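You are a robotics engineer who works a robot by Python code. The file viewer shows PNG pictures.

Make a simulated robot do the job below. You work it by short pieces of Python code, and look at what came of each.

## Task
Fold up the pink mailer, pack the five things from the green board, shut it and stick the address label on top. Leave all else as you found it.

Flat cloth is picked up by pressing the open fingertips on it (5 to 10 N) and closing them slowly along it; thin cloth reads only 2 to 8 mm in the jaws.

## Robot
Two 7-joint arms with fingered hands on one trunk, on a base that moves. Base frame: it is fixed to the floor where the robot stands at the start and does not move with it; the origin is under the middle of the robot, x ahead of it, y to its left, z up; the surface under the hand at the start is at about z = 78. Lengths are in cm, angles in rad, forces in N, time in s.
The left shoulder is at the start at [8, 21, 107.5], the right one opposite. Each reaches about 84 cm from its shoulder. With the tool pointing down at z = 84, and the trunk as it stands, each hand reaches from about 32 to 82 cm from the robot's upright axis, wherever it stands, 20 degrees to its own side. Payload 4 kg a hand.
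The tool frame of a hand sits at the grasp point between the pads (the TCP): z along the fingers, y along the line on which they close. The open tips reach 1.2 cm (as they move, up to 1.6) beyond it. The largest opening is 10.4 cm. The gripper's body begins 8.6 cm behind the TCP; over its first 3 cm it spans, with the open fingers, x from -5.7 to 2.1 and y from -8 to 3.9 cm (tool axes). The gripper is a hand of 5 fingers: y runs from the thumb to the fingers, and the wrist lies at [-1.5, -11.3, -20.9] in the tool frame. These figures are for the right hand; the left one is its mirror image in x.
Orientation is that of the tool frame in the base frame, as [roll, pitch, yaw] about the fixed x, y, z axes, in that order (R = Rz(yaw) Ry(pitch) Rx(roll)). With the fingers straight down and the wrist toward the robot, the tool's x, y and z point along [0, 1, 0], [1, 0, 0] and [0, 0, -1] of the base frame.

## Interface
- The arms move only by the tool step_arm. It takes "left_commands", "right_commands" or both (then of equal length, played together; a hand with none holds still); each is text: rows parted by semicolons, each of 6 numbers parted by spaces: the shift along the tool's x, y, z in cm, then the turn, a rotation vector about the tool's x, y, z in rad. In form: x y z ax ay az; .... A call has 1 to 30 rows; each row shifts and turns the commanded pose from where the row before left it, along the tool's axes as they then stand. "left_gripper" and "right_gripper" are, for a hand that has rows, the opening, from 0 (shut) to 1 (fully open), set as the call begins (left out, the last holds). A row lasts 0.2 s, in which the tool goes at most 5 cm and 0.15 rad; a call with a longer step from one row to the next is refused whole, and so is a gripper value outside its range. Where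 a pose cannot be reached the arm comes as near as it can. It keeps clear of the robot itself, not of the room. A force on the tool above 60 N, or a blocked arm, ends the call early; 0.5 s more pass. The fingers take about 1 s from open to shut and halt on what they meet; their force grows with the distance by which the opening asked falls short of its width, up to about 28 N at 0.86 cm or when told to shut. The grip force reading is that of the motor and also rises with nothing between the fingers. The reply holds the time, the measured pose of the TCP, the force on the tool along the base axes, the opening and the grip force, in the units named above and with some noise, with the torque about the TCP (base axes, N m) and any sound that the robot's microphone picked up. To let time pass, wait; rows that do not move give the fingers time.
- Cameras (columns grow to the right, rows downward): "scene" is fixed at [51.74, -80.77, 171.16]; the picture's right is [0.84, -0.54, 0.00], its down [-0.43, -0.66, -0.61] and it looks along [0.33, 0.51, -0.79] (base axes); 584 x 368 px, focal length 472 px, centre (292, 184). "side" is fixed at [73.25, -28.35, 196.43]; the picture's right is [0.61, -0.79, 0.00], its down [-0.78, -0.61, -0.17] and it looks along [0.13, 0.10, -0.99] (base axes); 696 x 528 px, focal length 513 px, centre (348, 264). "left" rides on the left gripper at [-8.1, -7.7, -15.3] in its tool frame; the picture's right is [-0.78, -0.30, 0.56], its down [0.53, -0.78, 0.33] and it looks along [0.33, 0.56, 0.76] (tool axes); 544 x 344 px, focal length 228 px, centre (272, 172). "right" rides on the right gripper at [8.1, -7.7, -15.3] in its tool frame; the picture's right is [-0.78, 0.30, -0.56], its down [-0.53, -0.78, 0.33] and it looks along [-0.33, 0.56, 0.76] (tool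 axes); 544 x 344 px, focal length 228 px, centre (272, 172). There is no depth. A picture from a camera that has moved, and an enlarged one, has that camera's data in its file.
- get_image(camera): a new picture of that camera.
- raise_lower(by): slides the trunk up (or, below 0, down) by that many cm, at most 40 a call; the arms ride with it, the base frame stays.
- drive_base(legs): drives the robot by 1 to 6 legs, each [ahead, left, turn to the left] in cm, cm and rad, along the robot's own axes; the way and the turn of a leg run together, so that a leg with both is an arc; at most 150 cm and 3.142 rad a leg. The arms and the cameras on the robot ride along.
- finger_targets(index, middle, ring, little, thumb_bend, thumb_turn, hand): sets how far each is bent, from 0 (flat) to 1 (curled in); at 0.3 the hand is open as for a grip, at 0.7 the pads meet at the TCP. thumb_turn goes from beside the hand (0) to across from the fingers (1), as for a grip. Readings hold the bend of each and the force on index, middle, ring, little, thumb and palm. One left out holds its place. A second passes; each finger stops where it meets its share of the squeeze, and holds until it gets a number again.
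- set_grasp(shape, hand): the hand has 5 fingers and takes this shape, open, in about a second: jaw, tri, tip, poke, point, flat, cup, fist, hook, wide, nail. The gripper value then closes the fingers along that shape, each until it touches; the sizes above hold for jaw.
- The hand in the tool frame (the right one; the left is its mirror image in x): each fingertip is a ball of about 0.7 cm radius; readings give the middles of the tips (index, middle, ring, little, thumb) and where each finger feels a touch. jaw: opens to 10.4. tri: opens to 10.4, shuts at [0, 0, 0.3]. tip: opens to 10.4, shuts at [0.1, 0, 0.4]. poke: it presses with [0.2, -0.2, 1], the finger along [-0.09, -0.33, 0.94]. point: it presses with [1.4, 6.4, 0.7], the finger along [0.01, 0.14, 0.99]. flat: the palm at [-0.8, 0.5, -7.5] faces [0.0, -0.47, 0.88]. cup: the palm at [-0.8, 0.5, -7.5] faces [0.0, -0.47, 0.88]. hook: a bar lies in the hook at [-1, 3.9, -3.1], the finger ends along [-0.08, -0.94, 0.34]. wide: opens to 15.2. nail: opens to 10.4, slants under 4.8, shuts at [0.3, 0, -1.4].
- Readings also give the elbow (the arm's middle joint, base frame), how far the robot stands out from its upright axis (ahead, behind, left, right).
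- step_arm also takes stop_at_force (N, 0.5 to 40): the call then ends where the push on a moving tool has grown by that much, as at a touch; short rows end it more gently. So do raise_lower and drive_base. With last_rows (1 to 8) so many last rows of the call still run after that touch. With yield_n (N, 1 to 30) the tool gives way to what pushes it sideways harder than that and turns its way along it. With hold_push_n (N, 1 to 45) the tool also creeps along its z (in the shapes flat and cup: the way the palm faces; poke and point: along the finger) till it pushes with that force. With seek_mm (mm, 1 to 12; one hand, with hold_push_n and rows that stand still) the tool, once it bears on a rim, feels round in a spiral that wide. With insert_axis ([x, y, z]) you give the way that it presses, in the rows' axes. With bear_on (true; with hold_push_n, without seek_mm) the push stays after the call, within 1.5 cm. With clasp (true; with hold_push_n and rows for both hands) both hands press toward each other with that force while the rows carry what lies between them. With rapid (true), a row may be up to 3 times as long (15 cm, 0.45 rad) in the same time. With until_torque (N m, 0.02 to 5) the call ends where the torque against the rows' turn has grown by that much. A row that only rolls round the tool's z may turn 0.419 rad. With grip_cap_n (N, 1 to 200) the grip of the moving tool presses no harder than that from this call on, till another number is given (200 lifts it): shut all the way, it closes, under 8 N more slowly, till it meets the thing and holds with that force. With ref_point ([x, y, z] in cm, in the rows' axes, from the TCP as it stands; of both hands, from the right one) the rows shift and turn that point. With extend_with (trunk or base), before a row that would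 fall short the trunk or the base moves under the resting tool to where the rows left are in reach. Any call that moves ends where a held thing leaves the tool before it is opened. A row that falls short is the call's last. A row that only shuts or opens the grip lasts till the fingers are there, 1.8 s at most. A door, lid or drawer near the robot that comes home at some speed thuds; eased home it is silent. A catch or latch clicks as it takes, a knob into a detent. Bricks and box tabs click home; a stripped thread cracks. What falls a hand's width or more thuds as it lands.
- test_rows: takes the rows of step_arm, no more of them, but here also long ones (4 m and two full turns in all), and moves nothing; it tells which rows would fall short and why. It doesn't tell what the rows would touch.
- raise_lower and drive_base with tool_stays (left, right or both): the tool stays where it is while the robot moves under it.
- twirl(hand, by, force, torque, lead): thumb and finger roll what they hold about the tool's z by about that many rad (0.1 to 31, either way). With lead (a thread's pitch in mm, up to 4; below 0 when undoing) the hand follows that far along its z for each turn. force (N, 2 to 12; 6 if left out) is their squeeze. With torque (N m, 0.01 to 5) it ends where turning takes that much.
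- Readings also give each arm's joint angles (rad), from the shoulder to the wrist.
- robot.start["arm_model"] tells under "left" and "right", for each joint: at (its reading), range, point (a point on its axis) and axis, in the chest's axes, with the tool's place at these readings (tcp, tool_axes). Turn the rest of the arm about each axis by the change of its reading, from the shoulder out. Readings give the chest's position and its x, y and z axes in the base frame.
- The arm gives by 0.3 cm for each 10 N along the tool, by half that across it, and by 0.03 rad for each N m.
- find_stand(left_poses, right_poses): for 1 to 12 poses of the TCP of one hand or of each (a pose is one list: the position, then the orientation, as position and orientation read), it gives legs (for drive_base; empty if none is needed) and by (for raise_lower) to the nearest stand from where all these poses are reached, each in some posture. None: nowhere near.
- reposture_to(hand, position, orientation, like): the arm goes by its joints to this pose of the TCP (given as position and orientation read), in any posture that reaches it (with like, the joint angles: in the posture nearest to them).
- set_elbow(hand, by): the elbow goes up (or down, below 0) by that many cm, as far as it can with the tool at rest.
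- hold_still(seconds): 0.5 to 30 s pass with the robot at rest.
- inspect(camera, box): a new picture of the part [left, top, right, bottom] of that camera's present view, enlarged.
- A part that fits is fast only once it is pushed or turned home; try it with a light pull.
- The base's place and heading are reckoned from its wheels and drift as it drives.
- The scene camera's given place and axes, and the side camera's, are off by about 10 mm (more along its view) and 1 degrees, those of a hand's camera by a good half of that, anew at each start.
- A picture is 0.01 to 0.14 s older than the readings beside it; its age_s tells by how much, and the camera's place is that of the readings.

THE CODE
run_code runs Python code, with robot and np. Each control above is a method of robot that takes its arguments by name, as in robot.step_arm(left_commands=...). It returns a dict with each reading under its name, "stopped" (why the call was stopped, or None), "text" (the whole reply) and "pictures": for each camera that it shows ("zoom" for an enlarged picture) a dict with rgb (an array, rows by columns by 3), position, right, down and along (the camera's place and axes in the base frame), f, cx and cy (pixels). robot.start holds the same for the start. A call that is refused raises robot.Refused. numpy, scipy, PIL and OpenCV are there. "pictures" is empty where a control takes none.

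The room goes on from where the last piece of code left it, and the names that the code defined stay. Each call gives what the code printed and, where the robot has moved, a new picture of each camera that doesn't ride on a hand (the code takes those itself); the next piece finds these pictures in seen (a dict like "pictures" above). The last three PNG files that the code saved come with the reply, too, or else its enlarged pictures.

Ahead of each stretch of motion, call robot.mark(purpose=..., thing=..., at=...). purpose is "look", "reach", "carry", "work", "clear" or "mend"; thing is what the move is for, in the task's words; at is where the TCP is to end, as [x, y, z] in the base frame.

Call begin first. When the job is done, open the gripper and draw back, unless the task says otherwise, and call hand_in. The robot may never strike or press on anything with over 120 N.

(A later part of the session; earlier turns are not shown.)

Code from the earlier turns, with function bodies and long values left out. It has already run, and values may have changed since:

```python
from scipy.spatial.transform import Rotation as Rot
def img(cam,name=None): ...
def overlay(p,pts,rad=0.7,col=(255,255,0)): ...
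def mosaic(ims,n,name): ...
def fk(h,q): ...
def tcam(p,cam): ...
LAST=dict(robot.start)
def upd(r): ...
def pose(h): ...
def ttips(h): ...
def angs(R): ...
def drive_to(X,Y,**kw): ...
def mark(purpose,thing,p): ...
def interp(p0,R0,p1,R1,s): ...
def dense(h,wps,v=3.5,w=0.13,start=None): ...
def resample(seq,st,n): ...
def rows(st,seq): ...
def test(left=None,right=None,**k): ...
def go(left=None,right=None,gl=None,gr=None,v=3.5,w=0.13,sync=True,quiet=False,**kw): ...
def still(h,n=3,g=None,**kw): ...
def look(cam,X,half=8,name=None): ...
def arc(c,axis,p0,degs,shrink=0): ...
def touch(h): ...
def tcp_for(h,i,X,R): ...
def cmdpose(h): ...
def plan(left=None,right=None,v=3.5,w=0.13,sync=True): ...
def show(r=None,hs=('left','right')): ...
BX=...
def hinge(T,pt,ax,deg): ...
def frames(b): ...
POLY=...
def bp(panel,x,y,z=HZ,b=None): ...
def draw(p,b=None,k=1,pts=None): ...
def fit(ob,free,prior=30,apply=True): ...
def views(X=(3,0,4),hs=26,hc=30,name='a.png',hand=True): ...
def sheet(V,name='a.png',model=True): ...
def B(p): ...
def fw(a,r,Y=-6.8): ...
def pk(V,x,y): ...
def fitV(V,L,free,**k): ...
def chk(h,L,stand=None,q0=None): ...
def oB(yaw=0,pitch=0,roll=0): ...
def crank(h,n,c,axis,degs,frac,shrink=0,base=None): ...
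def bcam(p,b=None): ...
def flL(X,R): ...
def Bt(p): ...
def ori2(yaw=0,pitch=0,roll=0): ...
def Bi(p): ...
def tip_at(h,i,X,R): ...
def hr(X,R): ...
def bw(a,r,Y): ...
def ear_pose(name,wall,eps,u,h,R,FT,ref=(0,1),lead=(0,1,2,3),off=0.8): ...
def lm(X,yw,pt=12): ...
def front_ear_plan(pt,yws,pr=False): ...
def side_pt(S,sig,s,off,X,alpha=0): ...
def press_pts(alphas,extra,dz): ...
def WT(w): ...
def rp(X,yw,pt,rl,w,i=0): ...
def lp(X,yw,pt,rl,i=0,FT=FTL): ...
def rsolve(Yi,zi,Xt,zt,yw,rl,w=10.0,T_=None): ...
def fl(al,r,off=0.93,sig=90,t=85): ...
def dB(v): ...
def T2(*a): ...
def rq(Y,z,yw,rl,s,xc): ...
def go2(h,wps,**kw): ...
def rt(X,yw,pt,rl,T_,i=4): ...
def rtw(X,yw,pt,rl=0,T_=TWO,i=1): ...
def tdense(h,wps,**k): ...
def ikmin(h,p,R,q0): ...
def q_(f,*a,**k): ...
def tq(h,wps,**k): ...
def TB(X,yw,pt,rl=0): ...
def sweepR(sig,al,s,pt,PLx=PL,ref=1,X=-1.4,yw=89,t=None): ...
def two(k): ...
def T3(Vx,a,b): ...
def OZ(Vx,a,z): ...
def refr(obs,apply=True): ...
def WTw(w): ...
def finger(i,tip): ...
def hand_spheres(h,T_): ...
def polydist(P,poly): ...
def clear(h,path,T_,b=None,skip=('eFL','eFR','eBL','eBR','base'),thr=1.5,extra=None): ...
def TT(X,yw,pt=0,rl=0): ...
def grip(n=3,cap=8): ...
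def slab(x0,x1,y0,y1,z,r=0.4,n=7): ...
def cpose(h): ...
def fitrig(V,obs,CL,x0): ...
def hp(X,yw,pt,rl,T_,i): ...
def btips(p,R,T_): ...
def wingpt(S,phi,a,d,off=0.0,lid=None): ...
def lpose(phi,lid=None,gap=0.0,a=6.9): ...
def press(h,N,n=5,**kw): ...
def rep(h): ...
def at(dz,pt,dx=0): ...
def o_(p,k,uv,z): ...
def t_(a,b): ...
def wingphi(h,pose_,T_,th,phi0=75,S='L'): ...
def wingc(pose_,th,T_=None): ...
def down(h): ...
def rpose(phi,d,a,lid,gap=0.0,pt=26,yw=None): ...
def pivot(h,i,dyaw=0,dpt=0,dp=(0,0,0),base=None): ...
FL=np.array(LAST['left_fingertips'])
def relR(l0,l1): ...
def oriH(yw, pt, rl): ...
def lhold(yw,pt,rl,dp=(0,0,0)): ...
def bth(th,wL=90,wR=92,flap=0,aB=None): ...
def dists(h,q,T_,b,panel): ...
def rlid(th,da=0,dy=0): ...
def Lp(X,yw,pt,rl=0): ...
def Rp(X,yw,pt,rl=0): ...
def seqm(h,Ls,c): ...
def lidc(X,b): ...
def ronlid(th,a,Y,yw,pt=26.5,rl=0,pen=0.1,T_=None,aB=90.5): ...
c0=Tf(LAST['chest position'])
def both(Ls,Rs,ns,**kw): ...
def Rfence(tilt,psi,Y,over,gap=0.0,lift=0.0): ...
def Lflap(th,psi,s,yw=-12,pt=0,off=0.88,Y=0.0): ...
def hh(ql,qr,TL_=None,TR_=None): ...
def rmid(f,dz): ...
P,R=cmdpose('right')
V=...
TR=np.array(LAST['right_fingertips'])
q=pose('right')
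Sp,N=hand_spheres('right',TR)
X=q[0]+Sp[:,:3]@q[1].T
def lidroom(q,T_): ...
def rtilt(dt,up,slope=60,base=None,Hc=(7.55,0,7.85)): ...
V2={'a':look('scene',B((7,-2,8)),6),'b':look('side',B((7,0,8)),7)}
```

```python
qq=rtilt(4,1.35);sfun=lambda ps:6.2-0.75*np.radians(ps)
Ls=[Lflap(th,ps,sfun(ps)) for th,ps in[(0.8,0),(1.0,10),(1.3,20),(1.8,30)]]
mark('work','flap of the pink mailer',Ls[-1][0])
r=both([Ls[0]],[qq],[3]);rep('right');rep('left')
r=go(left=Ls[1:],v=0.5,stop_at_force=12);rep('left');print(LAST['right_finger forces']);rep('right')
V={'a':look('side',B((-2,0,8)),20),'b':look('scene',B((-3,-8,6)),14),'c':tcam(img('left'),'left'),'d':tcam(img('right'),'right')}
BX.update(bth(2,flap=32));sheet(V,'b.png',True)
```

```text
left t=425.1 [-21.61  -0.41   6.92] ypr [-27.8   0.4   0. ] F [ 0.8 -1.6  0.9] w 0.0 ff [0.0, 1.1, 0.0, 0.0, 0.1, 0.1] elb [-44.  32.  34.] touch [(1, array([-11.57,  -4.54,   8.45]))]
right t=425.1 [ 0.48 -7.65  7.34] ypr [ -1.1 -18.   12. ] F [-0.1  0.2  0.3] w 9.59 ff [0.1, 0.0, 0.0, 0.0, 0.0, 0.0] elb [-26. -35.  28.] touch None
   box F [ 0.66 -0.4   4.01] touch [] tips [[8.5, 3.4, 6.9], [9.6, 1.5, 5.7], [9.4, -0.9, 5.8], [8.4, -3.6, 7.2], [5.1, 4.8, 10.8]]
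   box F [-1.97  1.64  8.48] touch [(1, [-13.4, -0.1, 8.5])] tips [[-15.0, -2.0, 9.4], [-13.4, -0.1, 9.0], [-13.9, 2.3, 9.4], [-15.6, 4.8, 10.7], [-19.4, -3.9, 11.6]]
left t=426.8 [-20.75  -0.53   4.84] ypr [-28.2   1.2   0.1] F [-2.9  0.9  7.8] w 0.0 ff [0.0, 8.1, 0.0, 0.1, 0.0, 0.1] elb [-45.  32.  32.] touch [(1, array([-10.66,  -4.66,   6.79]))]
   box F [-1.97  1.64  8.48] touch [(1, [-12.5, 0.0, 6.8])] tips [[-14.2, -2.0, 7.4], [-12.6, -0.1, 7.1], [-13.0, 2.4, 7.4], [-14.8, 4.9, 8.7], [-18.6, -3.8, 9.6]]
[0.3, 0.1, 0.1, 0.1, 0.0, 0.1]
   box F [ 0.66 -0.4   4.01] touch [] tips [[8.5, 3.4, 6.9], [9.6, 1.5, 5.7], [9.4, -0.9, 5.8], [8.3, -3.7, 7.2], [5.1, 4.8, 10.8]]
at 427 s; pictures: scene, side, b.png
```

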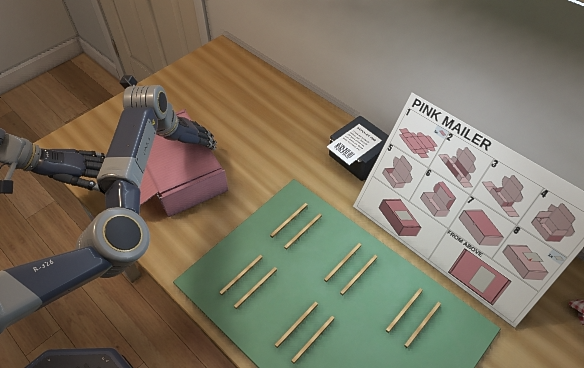

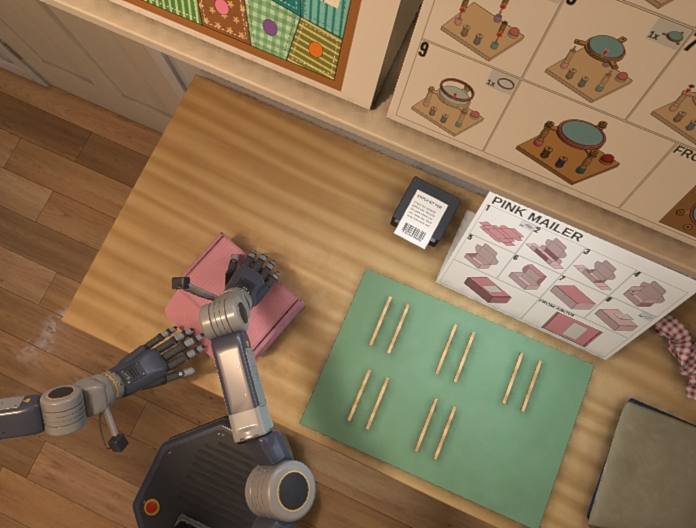

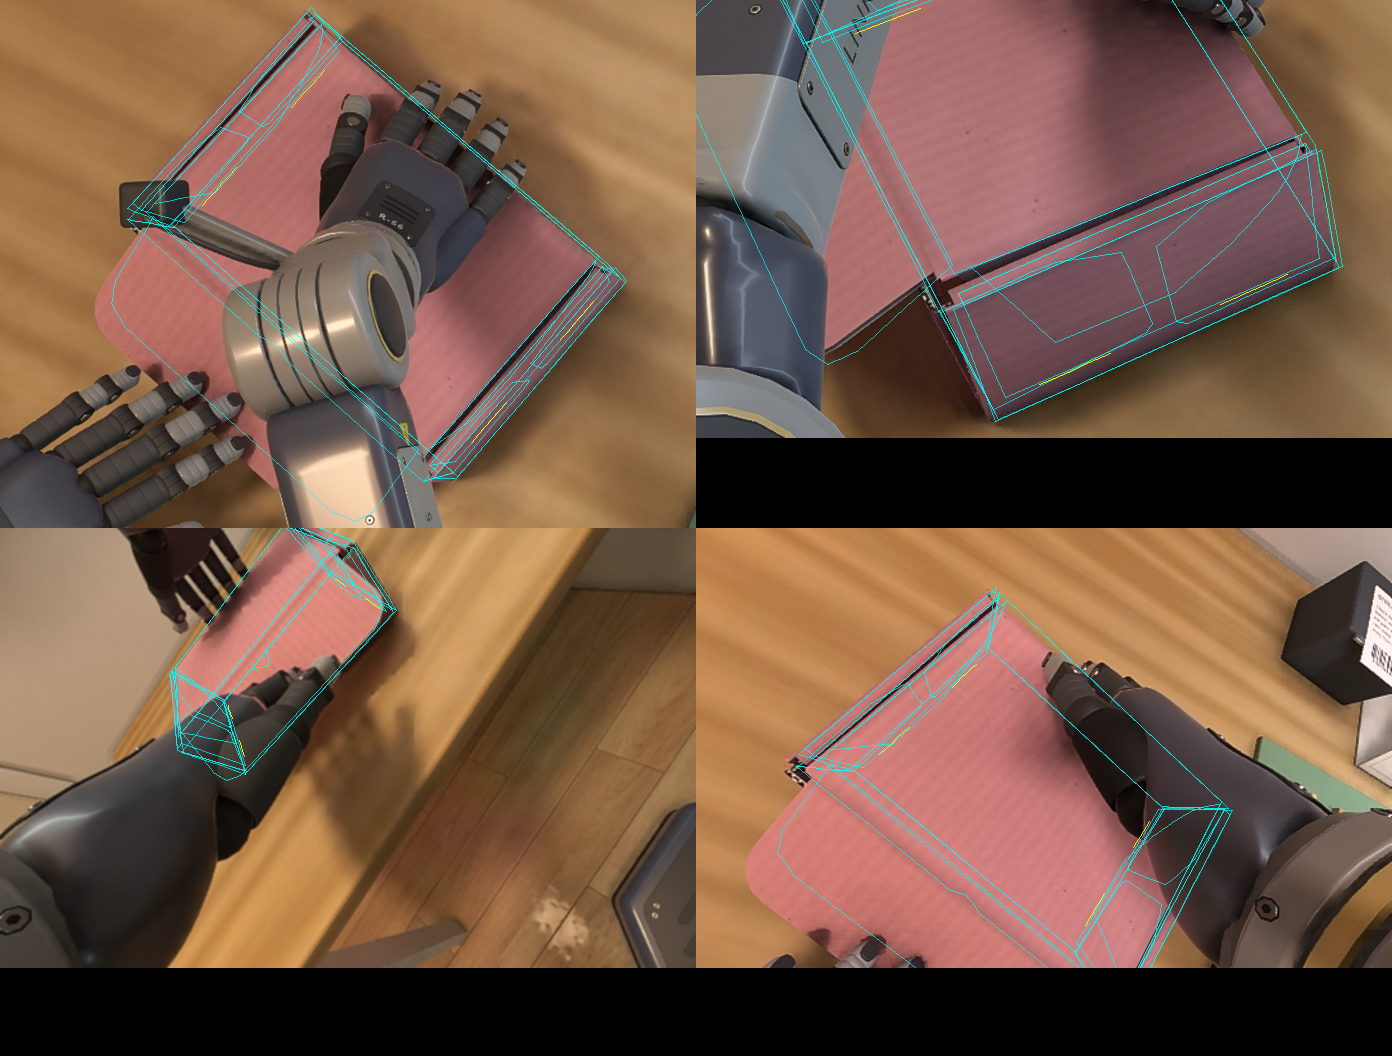

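```python
CMD={'left':Ls[-1]}
def goc(left=None,right=None,v=3.5,w=0.13,**kw):
    """as go, but rows start from the last commanded pose kept in CMD"""
    S={h:dense(h,x,v,w,CMD[h]) for h,x in(('left',left),('right',right)) if x is not None};n=max(len(s) for s in S.values());assert n<=30
    for h in S:
        if len(S[h])<n: S[h]=resample(S[h],CMD[h],n)
    r=upd(robot.step_arm(**{h+'_commands':'; '.join(rows(CMD[h],S[h])) for h in S},**kw))
    for h in S: CMD[h]=cmdpose(h) if r.get('stopped') else S[h][-1]
    show(r,list(S));return r
def snap(th,fl):
    global V
    V={'a':look('side',B((-2,0,8)),20),'b':look('scene',B((-3,-8,8)),14),'c':tcam(img('left'),'left'),'d':tcam(img('right'),'right')}
    BX.update(bth(th,flap=fl));sheet(V,'a.png',False);sheet(V,'b.png',True)
Ls=[Lflap(th,ps,sfun(ps)) for th,ps in[(2.2,40),(3,50),(4.5,58),(6.5,64)]]
mark('work','flap of the pink mailer',Ls[-1][0])
r=goc(left=Ls,v=0.5,stop_at_force=9);rep('left');print(LAST['right_finger forces']);rep('right')
snap(5,60)
```

```text
left t=428.9 [-18.65  -1.18   3.4 ] ypr [-28.3   0.7   0.3] F [-4.1  0.   5.5] w 0.0 ff [0.0, 6.6, 0.1, 0.0, 0.1, 0.0] elb [-43.  31.  32.] touch [(1, array([-8.13, -5.09,  5.03]))]
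   box F [-1.97  1.64  8.48] touch [(1, [-9.9, 0.3, 5.0])] tips [[-12.0, -2.0, 5.9], [-10.8, 0.0, 5.2], [-10.8, 2.3, 5.9], [-12.6, 4.8, 7.3], [-16.4, -3.9, 8.1]]
[0.8, 0.0, 0.0, 1.7, 0.0, 0.0]
   box F [ 0.66 -0.4   4.01] touch [(0, [7.6, 3.0, 7.8]), (3, [7.5, -3.9, 7.9])] tips [[8.6, 3.3, 7.1], [9.6, 1.5, 5.9], [9.4, -1.0, 6.0], [8.3, -3.7, 7.4], [5.1, 4.8, 11.0]]
at 429 s; pictures: scene, side, a.png, b.png
```

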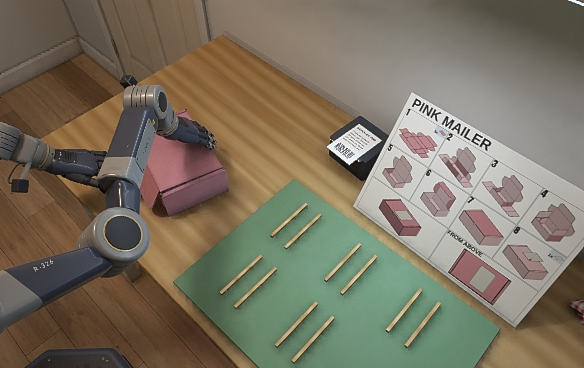

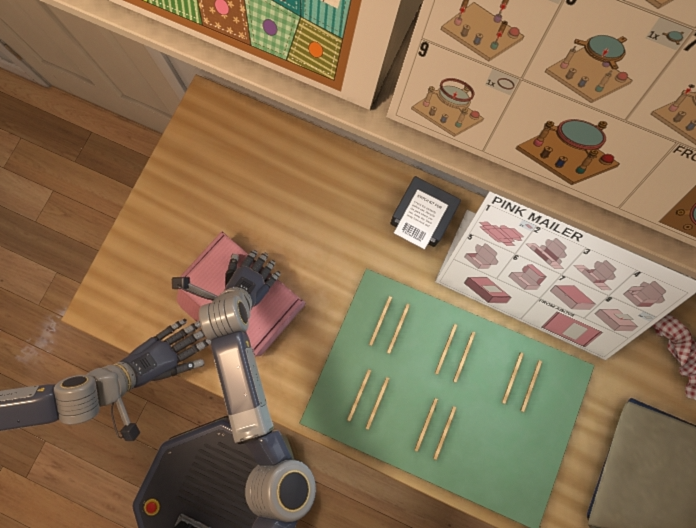

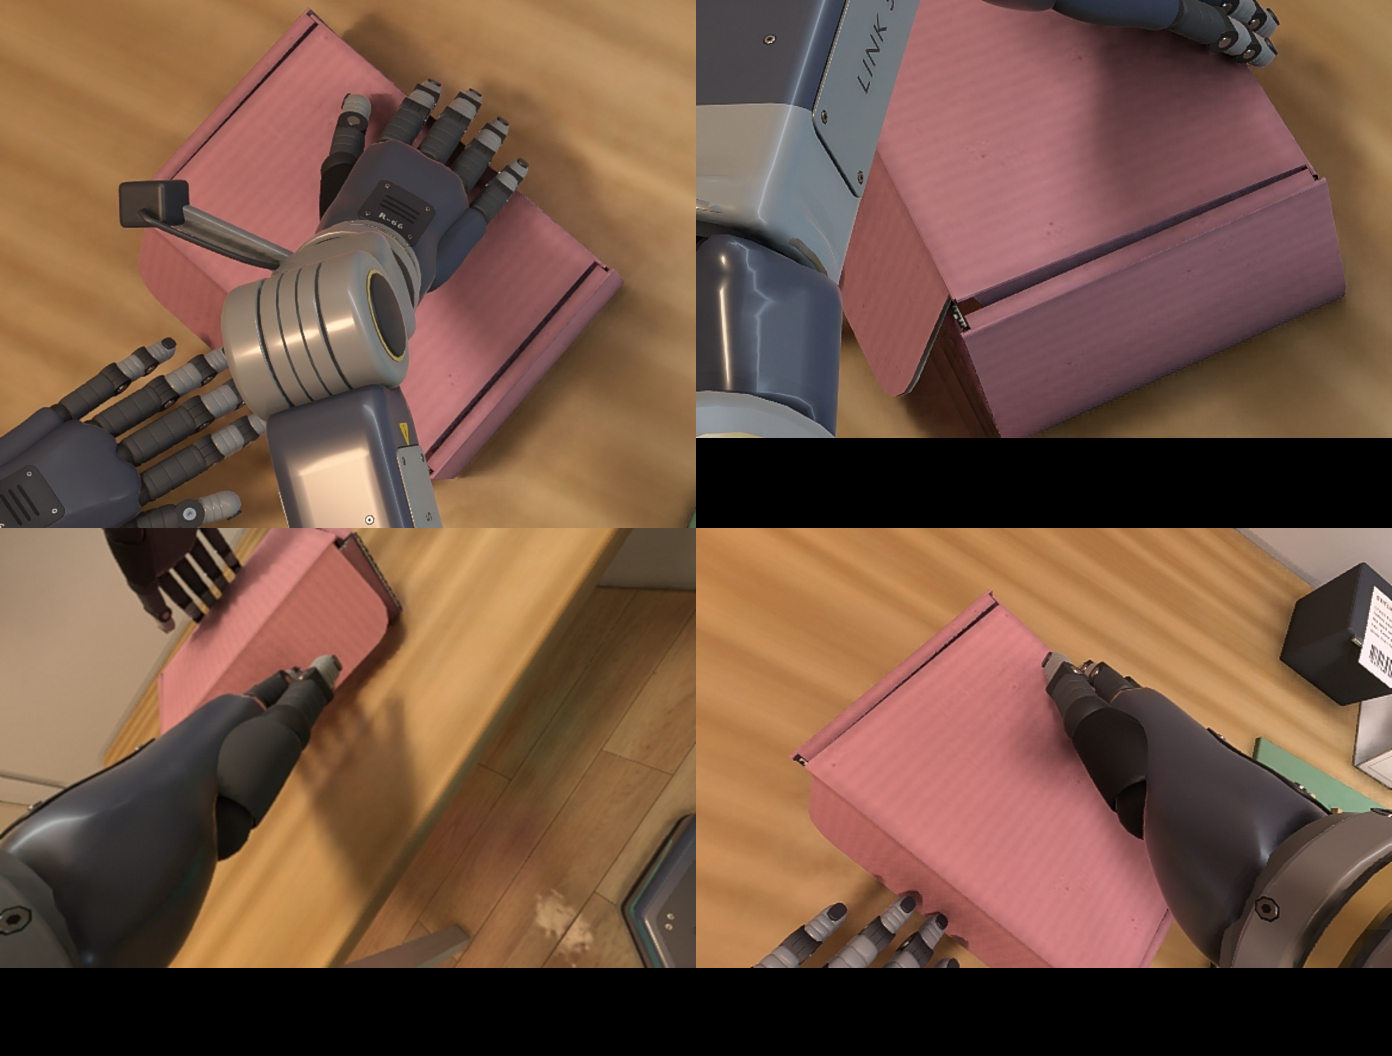

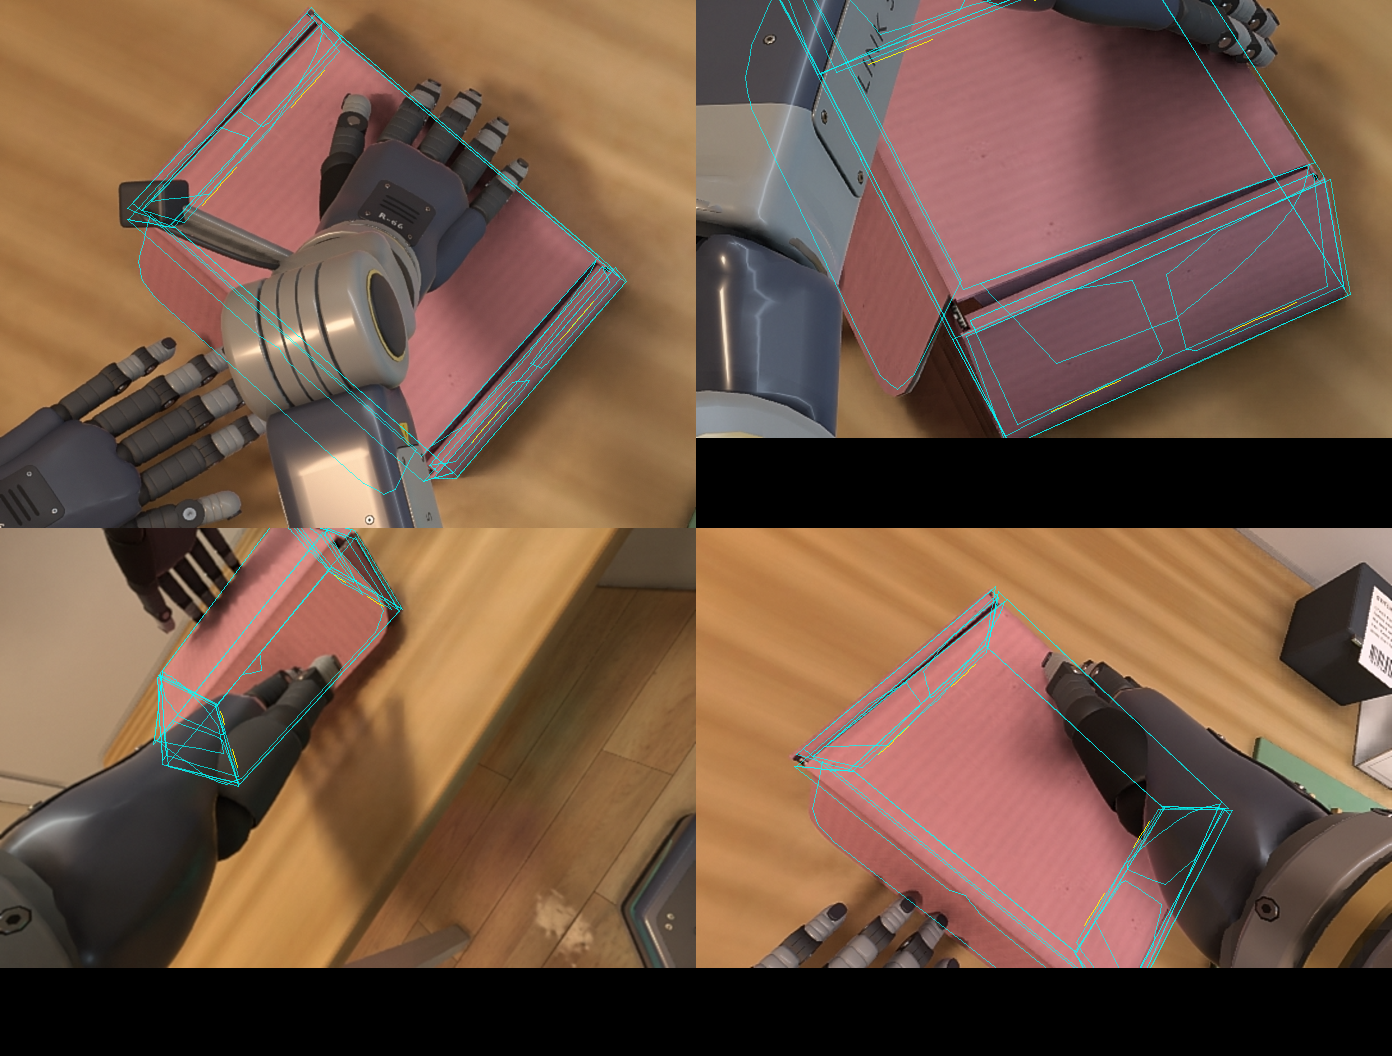

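```python
Ls=[Lflap(th,ps,s) for th,ps,s in[(7.5,69,5.3),(10,73,5.2),(14,74.5,5.1),(20,74.5,5.1)]]
print([btips(*q,FL)[1].round(2).tolist() for q in Ls],btips(*CMD['left'],FL)[1].round(2))
mark('work','flap of the pink mailer',Ls[-1][0])
r=goc(left=Ls,v=0.5,stop_at_force=9);rep('left');print(LAST['right_finger forces']);rep('right')
snap(19,88)
```

```text
[[-9.74, -0.0, 5.21], [-9.29, -0.0, 5.76], [-8.92, -0.0, 6.81], [-8.47, -0.0, 8.3]] [-10.2   -0.     5.15]
left t=431.4 [-16.66  -1.73   6.49] ypr [-28.1  -0.2   0.1] F [-0.4  0.1  1.4] w 0.0 ff [0.0, 1.6, 0.0, 0.0, 0.1, 0.0] elb [-40.  31.  34.] touch [(1, array([-6.17, -6.  ,  8.4 ]))]
   box F [-1.97  1.64  8.48] touch [(1, [-7.8, -0.0, 8.4])] tips [[-9.9, -2.0, 8.8], [-8.0, 0.1, 8.9], [-8.7, 2.3, 8.8], [-10.5, 4.8, 10.2], [-14.2, -3.9, 11.1]]
[0.1, 0.0, 0.0, 3.8, 0.1, 0.0]
   box F [ 0.66 -0.4   4.01] touch [(3, [7.2, -3.7, 7.9])] tips [[8.2, 3.4, 6.9], [9.6, 1.5, 6.0], [9.4, -0.8, 6.2], [8.0, -3.5, 7.3], [5.0, 4.9, 11.0]]
at 431 s; pictures: scene, side, a.png, b.png
```

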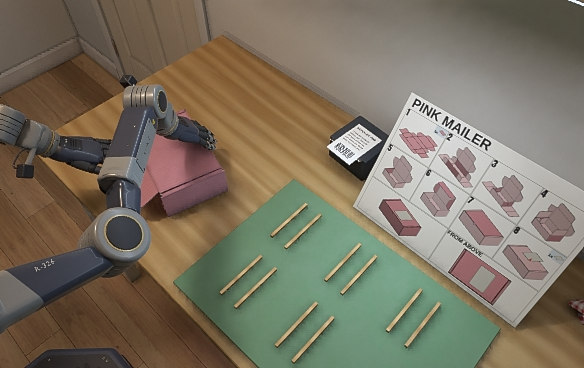

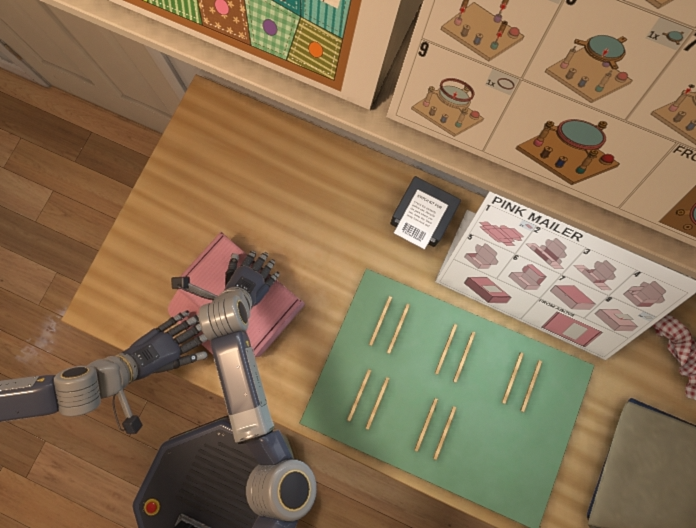

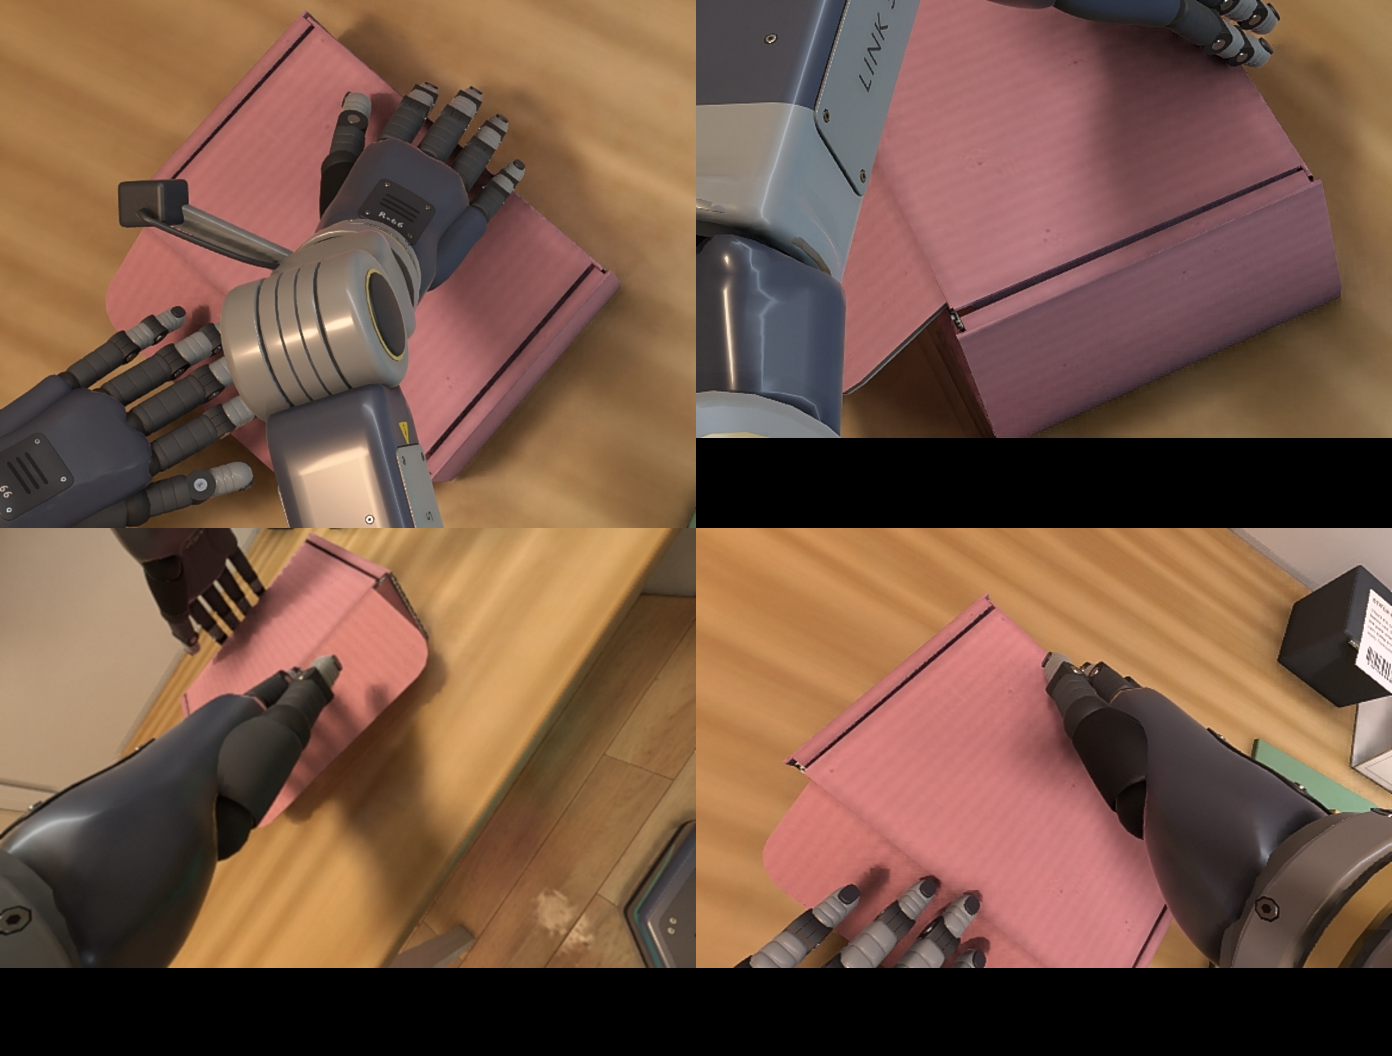

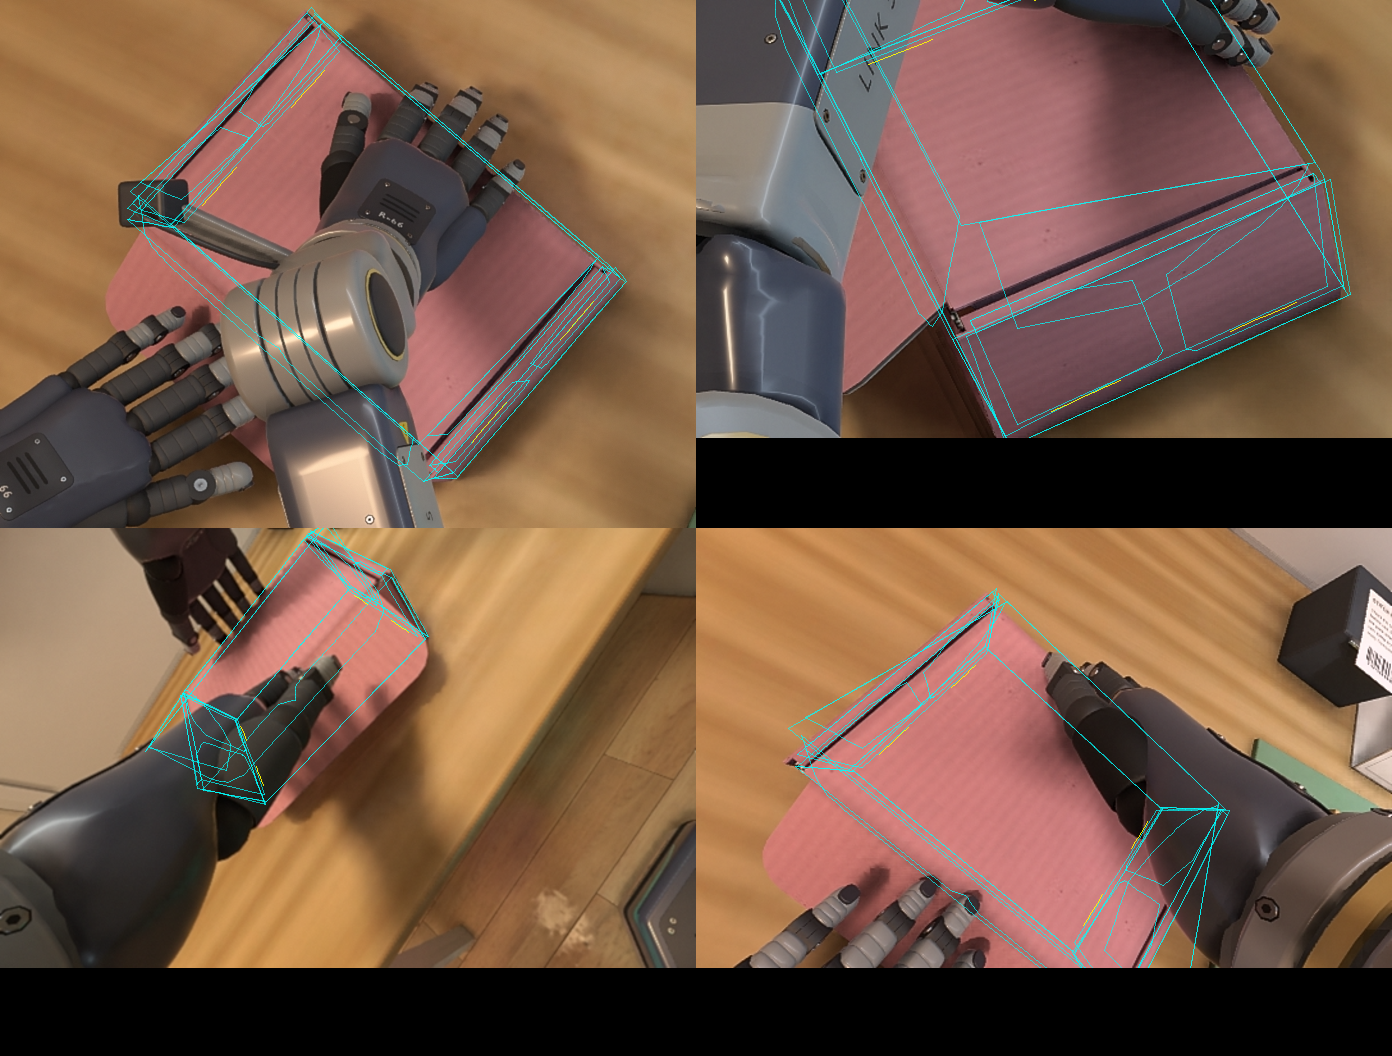

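```python
JL=WT(10.4)*[-1,1,1];TR=np.array(LAST['right_fingertips']);qR=pose('right')
def Jp(X,pt=-8,yw=-2,T_=None): return hp((X[0],0,X[1]),yw,pt,0,JL if T_ is None else T_,1)
qA=Lp((-11.5,0,18.3),-2,-8);print('jaw tips',btips(*qA,JL).round(1).tolist())
for i in range(3): print(Bi(qA[0]+finger(i,WT(10.4)[i])*[-1,1,1]@qA[1].T).round(1).tolist())
Js=[qA,Jp((-13.3,15)),Jp((-12.6,10.5)),Jp((-10.5,8.9)),Jp((-8.1,8.75))]
print(seqm('left',[Lp((-9.5,0,13),-7,-4)]+Js,c0),[hh(q,qR,JL,TR) for q in Js],hh(qA,qR,FL,TR))
print(tq('left',[Lp((-9.5,0,13),-7,-4)]+Js))
for dt in(0,-8,-14,-20,-33):
    qq=rtilt(dt,0,base=qR);print(dt,lidroom(qq,TR),hh(Js[-1],qq,JL,TR),seqm('right',[qq],c0))
```

```text
jaw tips [[-16.6, -1.5, 16.7], [-16.6, 0.2, 16.6], [-16.4, 1.9, 17.0], [-16.4, 3.4, 18.9], [-28.4, -0.5, 18.5]]
[[-20.2, -1.8, 24.3], [-16.7, -1.7, 21.3], [-16.2, -1.6, 18.7], [-16.6, -1.5, 16.7]]
[[-20.0, 0.1, 24.3], [-15.7, 0.0, 21.6], [-15.5, 0.1, 18.4], [-16.6, 0.2, 16.6]]
[[-20.2, 1.9, 24.5], [-16.2, 1.8, 21.7], [-15.7, 1.8, 18.9], [-16.4, 1.9, 17.0]]
[np.float64(0.53), np.float64(0.46), np.float64(0.58), np.float64(0.63), np.float64(0.72), np.float64(0.74)] [(9.6, 'middle1', 'wrist'), (7.2, 'middle1', 'wrist'), (7.6, 'middle1', 'thenar'), (5.9, 'middle1', 'thenar'), (3.8, 'middle1', 'thenar')] (7.2, 'middle3', 'wrist')
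(10, 'every row is in reach')
0 {'thumb': 37, 'thenar': 35, 'palm': 39, 'wrist': 46} (3.8, 'middle1', 'thenar') [np.float64(0.56)]
-8 {'thumb': 29, 'thenar': 27, 'palm': 32, 'wrist': 38} (2.2, 'middle1', 'thenar') [np.float64(0.71)]
-14 {'thumb': 23, 'thenar': 21, 'palm': 26, 'wrist': 32} (1.3, 'middle1', 'thenar') [np.float64(0.79)]
-20 {'thumb': 17, 'thenar': 15, 'palm': 20, 'wrist': 26} (-0.3, 'palm', 'camera') [np.float64(0.84)]
-33 {'thumb': 4, 'thenar': 2, 'palm': 7, 'wrist': 13} (-2.0, 'palm', 'camera') [np.float64(0.88)]
at 431 s; pictures: scene, side
```

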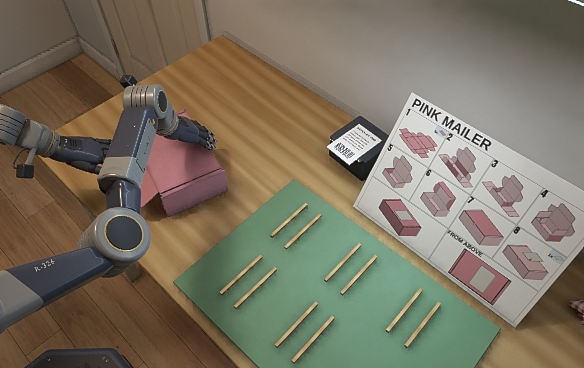

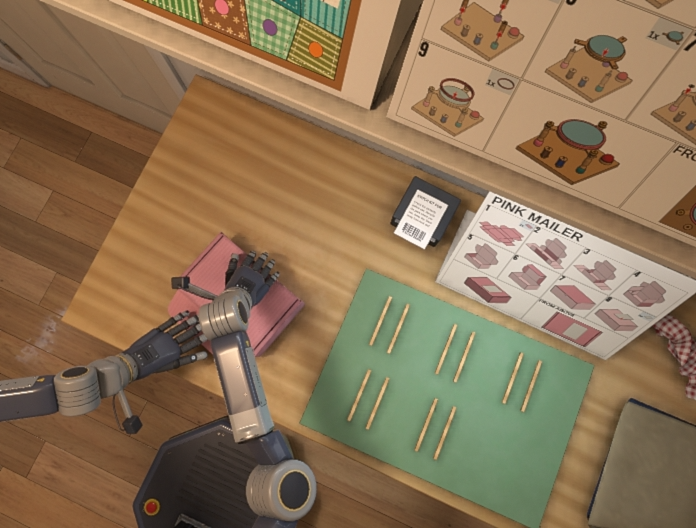

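```python
qA=Lp((-11.3,0,18.3),-2,-3)
mark('mend','flap of the pink mailer',qA[0])
r=goc(left=[Lp((-9.3,0,12.5),-8,-1),qA],v=1.6);rep('left')
r=upd(robot.set_grasp(shape='jaw',hand='left'));show(r);rep('left');rep('right')
snap(30,30)
```

```text
left t=433.5 [-19.93  -2.84  16.86] ypr [-18.2  -3.4  -0.1] F [-0.3  0.7  0.4] w 0.0 ff [0.0, 0.0, 0.0, 0.1, 0.0, 0.0] elb [-39.  30.  41.] touch None
   box F [-1.97  1.64  8.48] touch [] tips [[-12.2, -2.3, 18.7], [-11.2, -0.1, 18.2], [-11.8, 2.1, 18.6], [-13.9, 4.3, 20.1], [-16.0, -4.9, 21.2]]
left t=434.4 [-19.91  -2.8   16.81] ypr [-18.3  -3.5   0. ] F [-0.2 -0.4 -0.1] w 9.71 ff [0.0, 0.0, 0.0, 0.1, 0.1, 0.1] elb [-39.  30.  41.] touch None
right t=434.4 [ 0.53 -7.55  7.25] ypr [ -1.  -18.2  11.8] F [-0.1 -1.2 -0.5] w 9.59 ff [0.0, 0.0, 0.1, 0.0, 0.0, 0.0] elb [-26. -34.  28.] touch None
   box F [-1.97  1.64  8.48] touch [] tips [[-16.1, -1.6, 16.2], [-15.5, 0.1, 16.0], [-15.4, 1.7, 16.6], [-15.8, 3.5, 18.5], [-27.3, -1.1, 16.9]]
   box F [ 0.66 -0.4   4.01] touch [] tips [[8.6, 3.5, 6.8], [9.6, 1.6, 5.6], [9.4, -0.7, 5.8], [8.3, -3.6, 7.2], [5.1, 5.0, 10.7]]
at 435 s; pictures: scene, side, a.png, b.png
```

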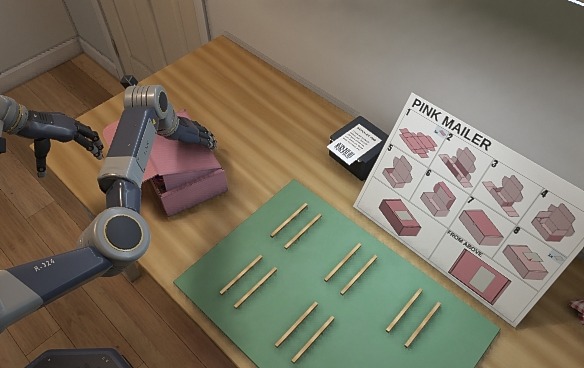

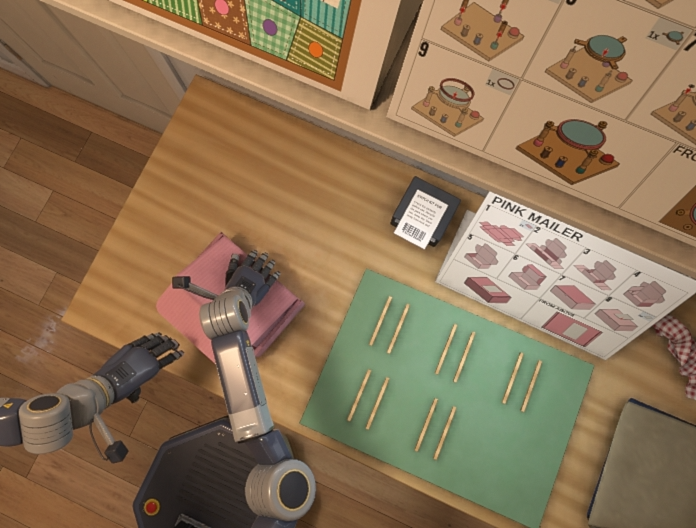

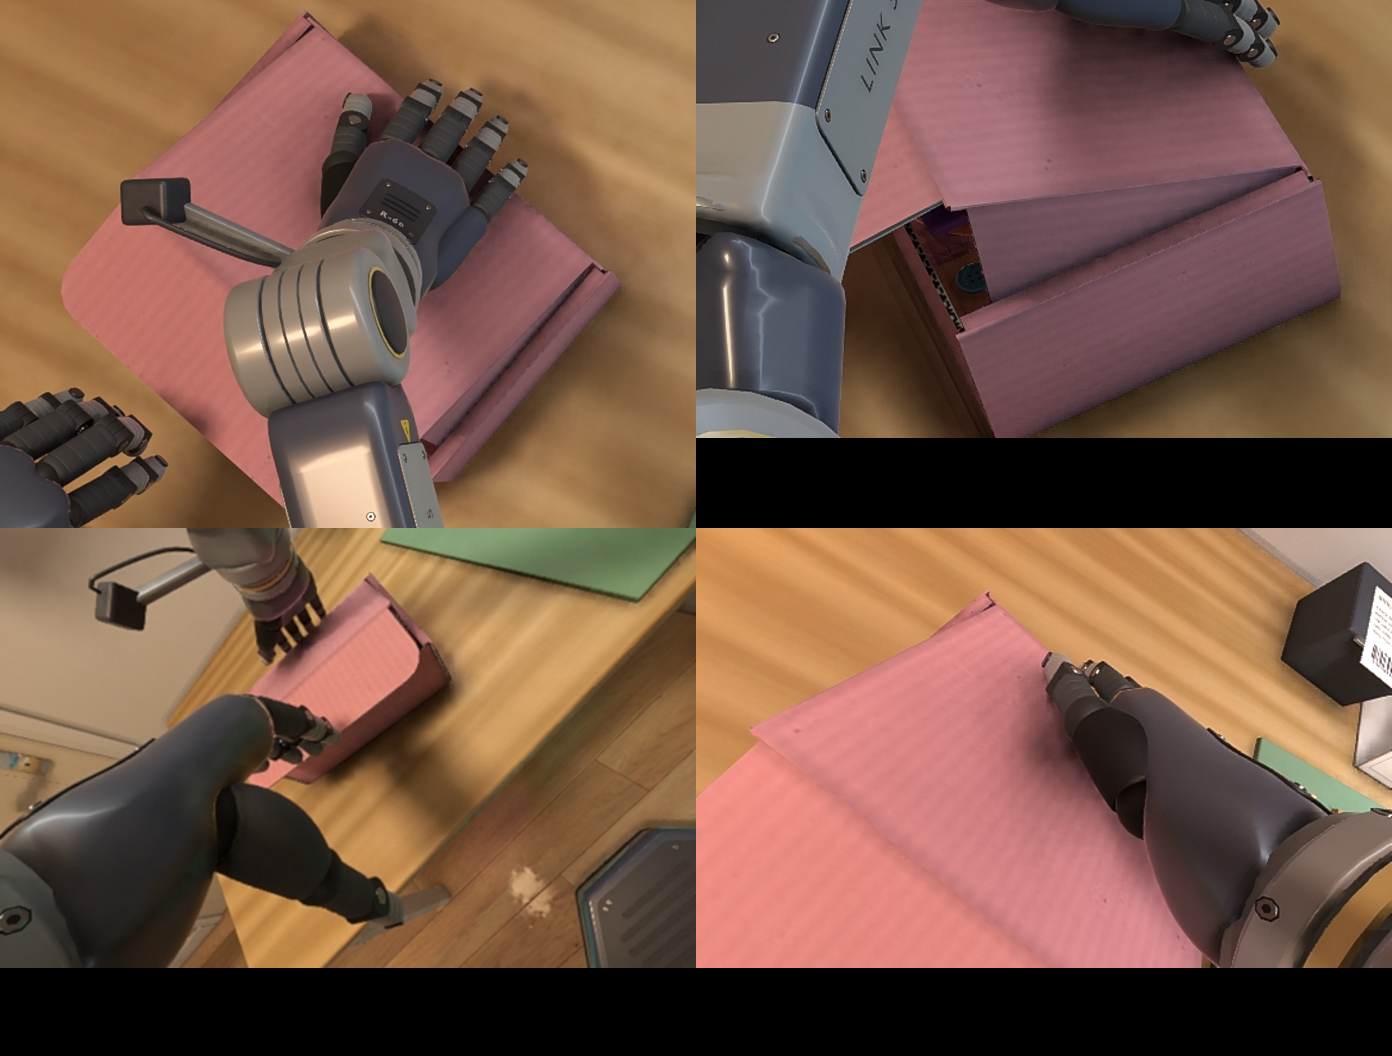

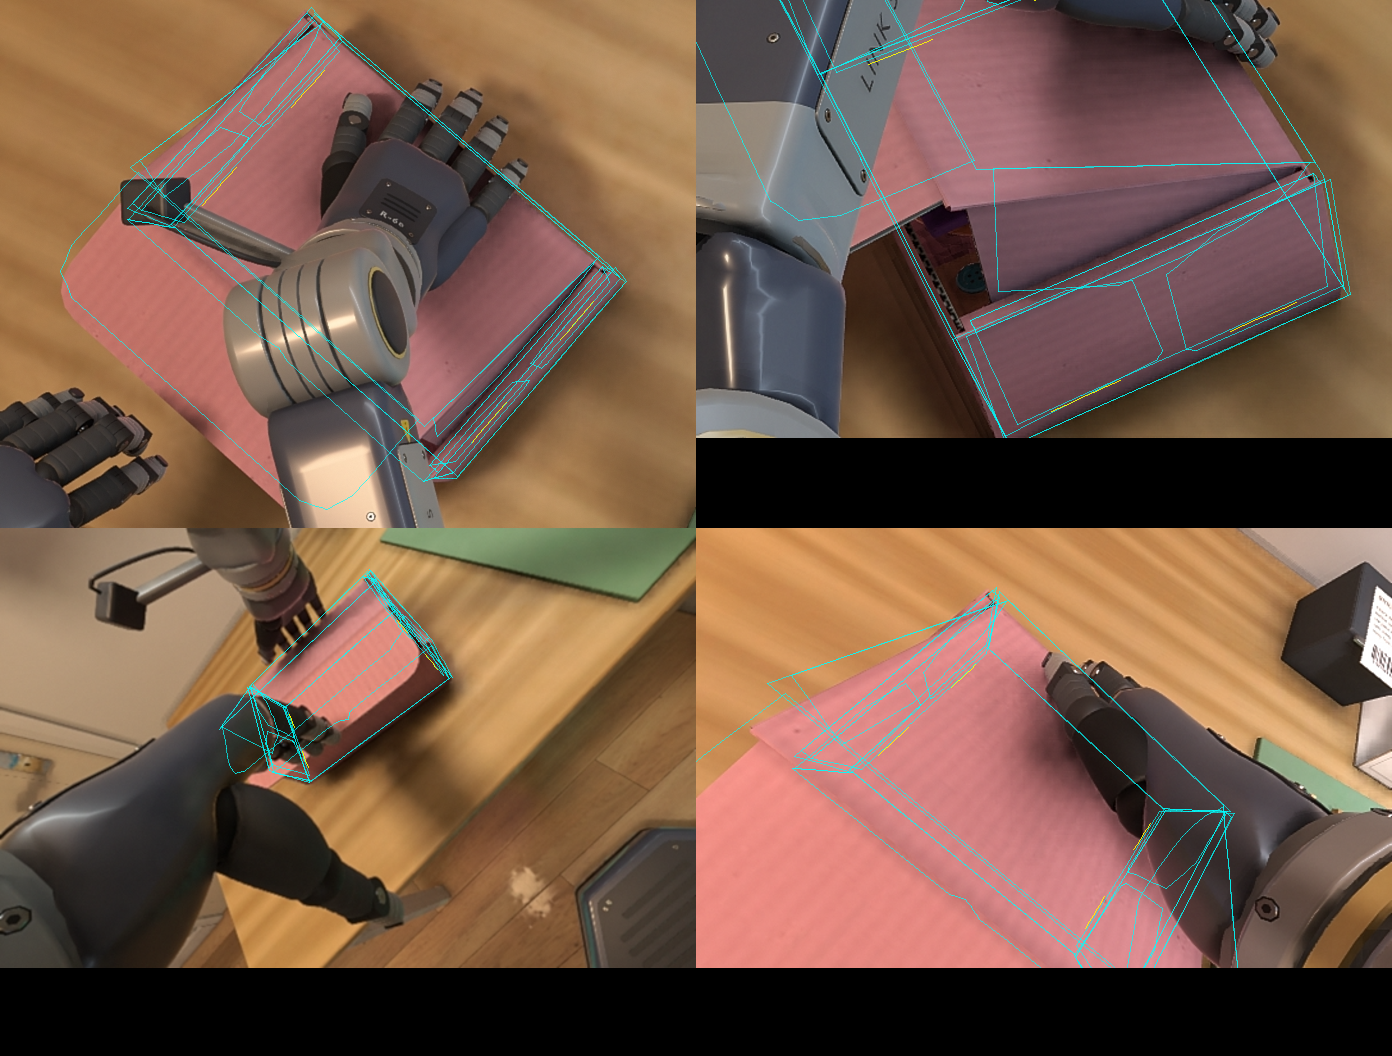

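```python
JL=np.array(LAST['left_fingertips']);print(JL,LAST['left_bend'])
L=[(946,209,'lid',30.4,-10.75,-0.15),(750,729,'lid',30.4,10.75,-0.15),(304,14,'sL',7.82,19.65,0),(1321,181,'sR',7.82,-19.65,0),(1340,296,'base',7.85,-12.05,0),(957,335,'sR',-7.82,-19.65,0),(62,292,'flap',36.9,9.7,-0.15),(419,660,'flap',36.9,-9.7,-0.15),(619,285,'base',7.85,-12.05,0)]
fitV(V,L,['x','y','yaw','lid','flap']);print(180-BX['aB']-BX['lid'],Bi(bp('flap',37.5,0,0)),Bi(bp('lid',30.3,0,0)))
V2={'a':look('scene',ttips('left')[1]+[0,0,2],8),'b':look('side',ttips('left')[1],8),'c':look('left',ttips('left')[1],6),'d':look('scene',B((-8,-10,10)),6)}
q=pose('left');pts=[q[0]+q[1]@(j*[-1,1,1]) for i in range(3) for j in finger(i,JL[i]*[-1,1,1])]
mosaic([overlay(p,pts,0.75).resize((696,int(696*p['rgb'].shape[0]/p['rgb'].shape[1]))) for p in V2.values()],2,'a.png');sheet(V,'b.png',True);sheet(V2,'c.png',False)
```

```text
[[-0.64  5.86  0.25]
 [ 1.1   6.31  0.44]
 [ 2.73  6.32 -0.17]
 [ 4.43  5.77 -2.02]
 [-0.6  -5.42  0.29]] [0.31, 0.28, 0.28, 0.28, 0.32, 0.9]
{'x': 0.9, 'y': -7.72, 'yaw': -15.59, 'lid': 68.4, 'flap': 26.4} res(mm) [2.4 2.6 3.6 0.9 0.8 2.1 4.5 0.6 0.9]
21.598319166255493 [-13.29   0.    12.91] [-6.05  0.   13.51]
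at 435 s; pictures: a.png, b.png, c.png
```

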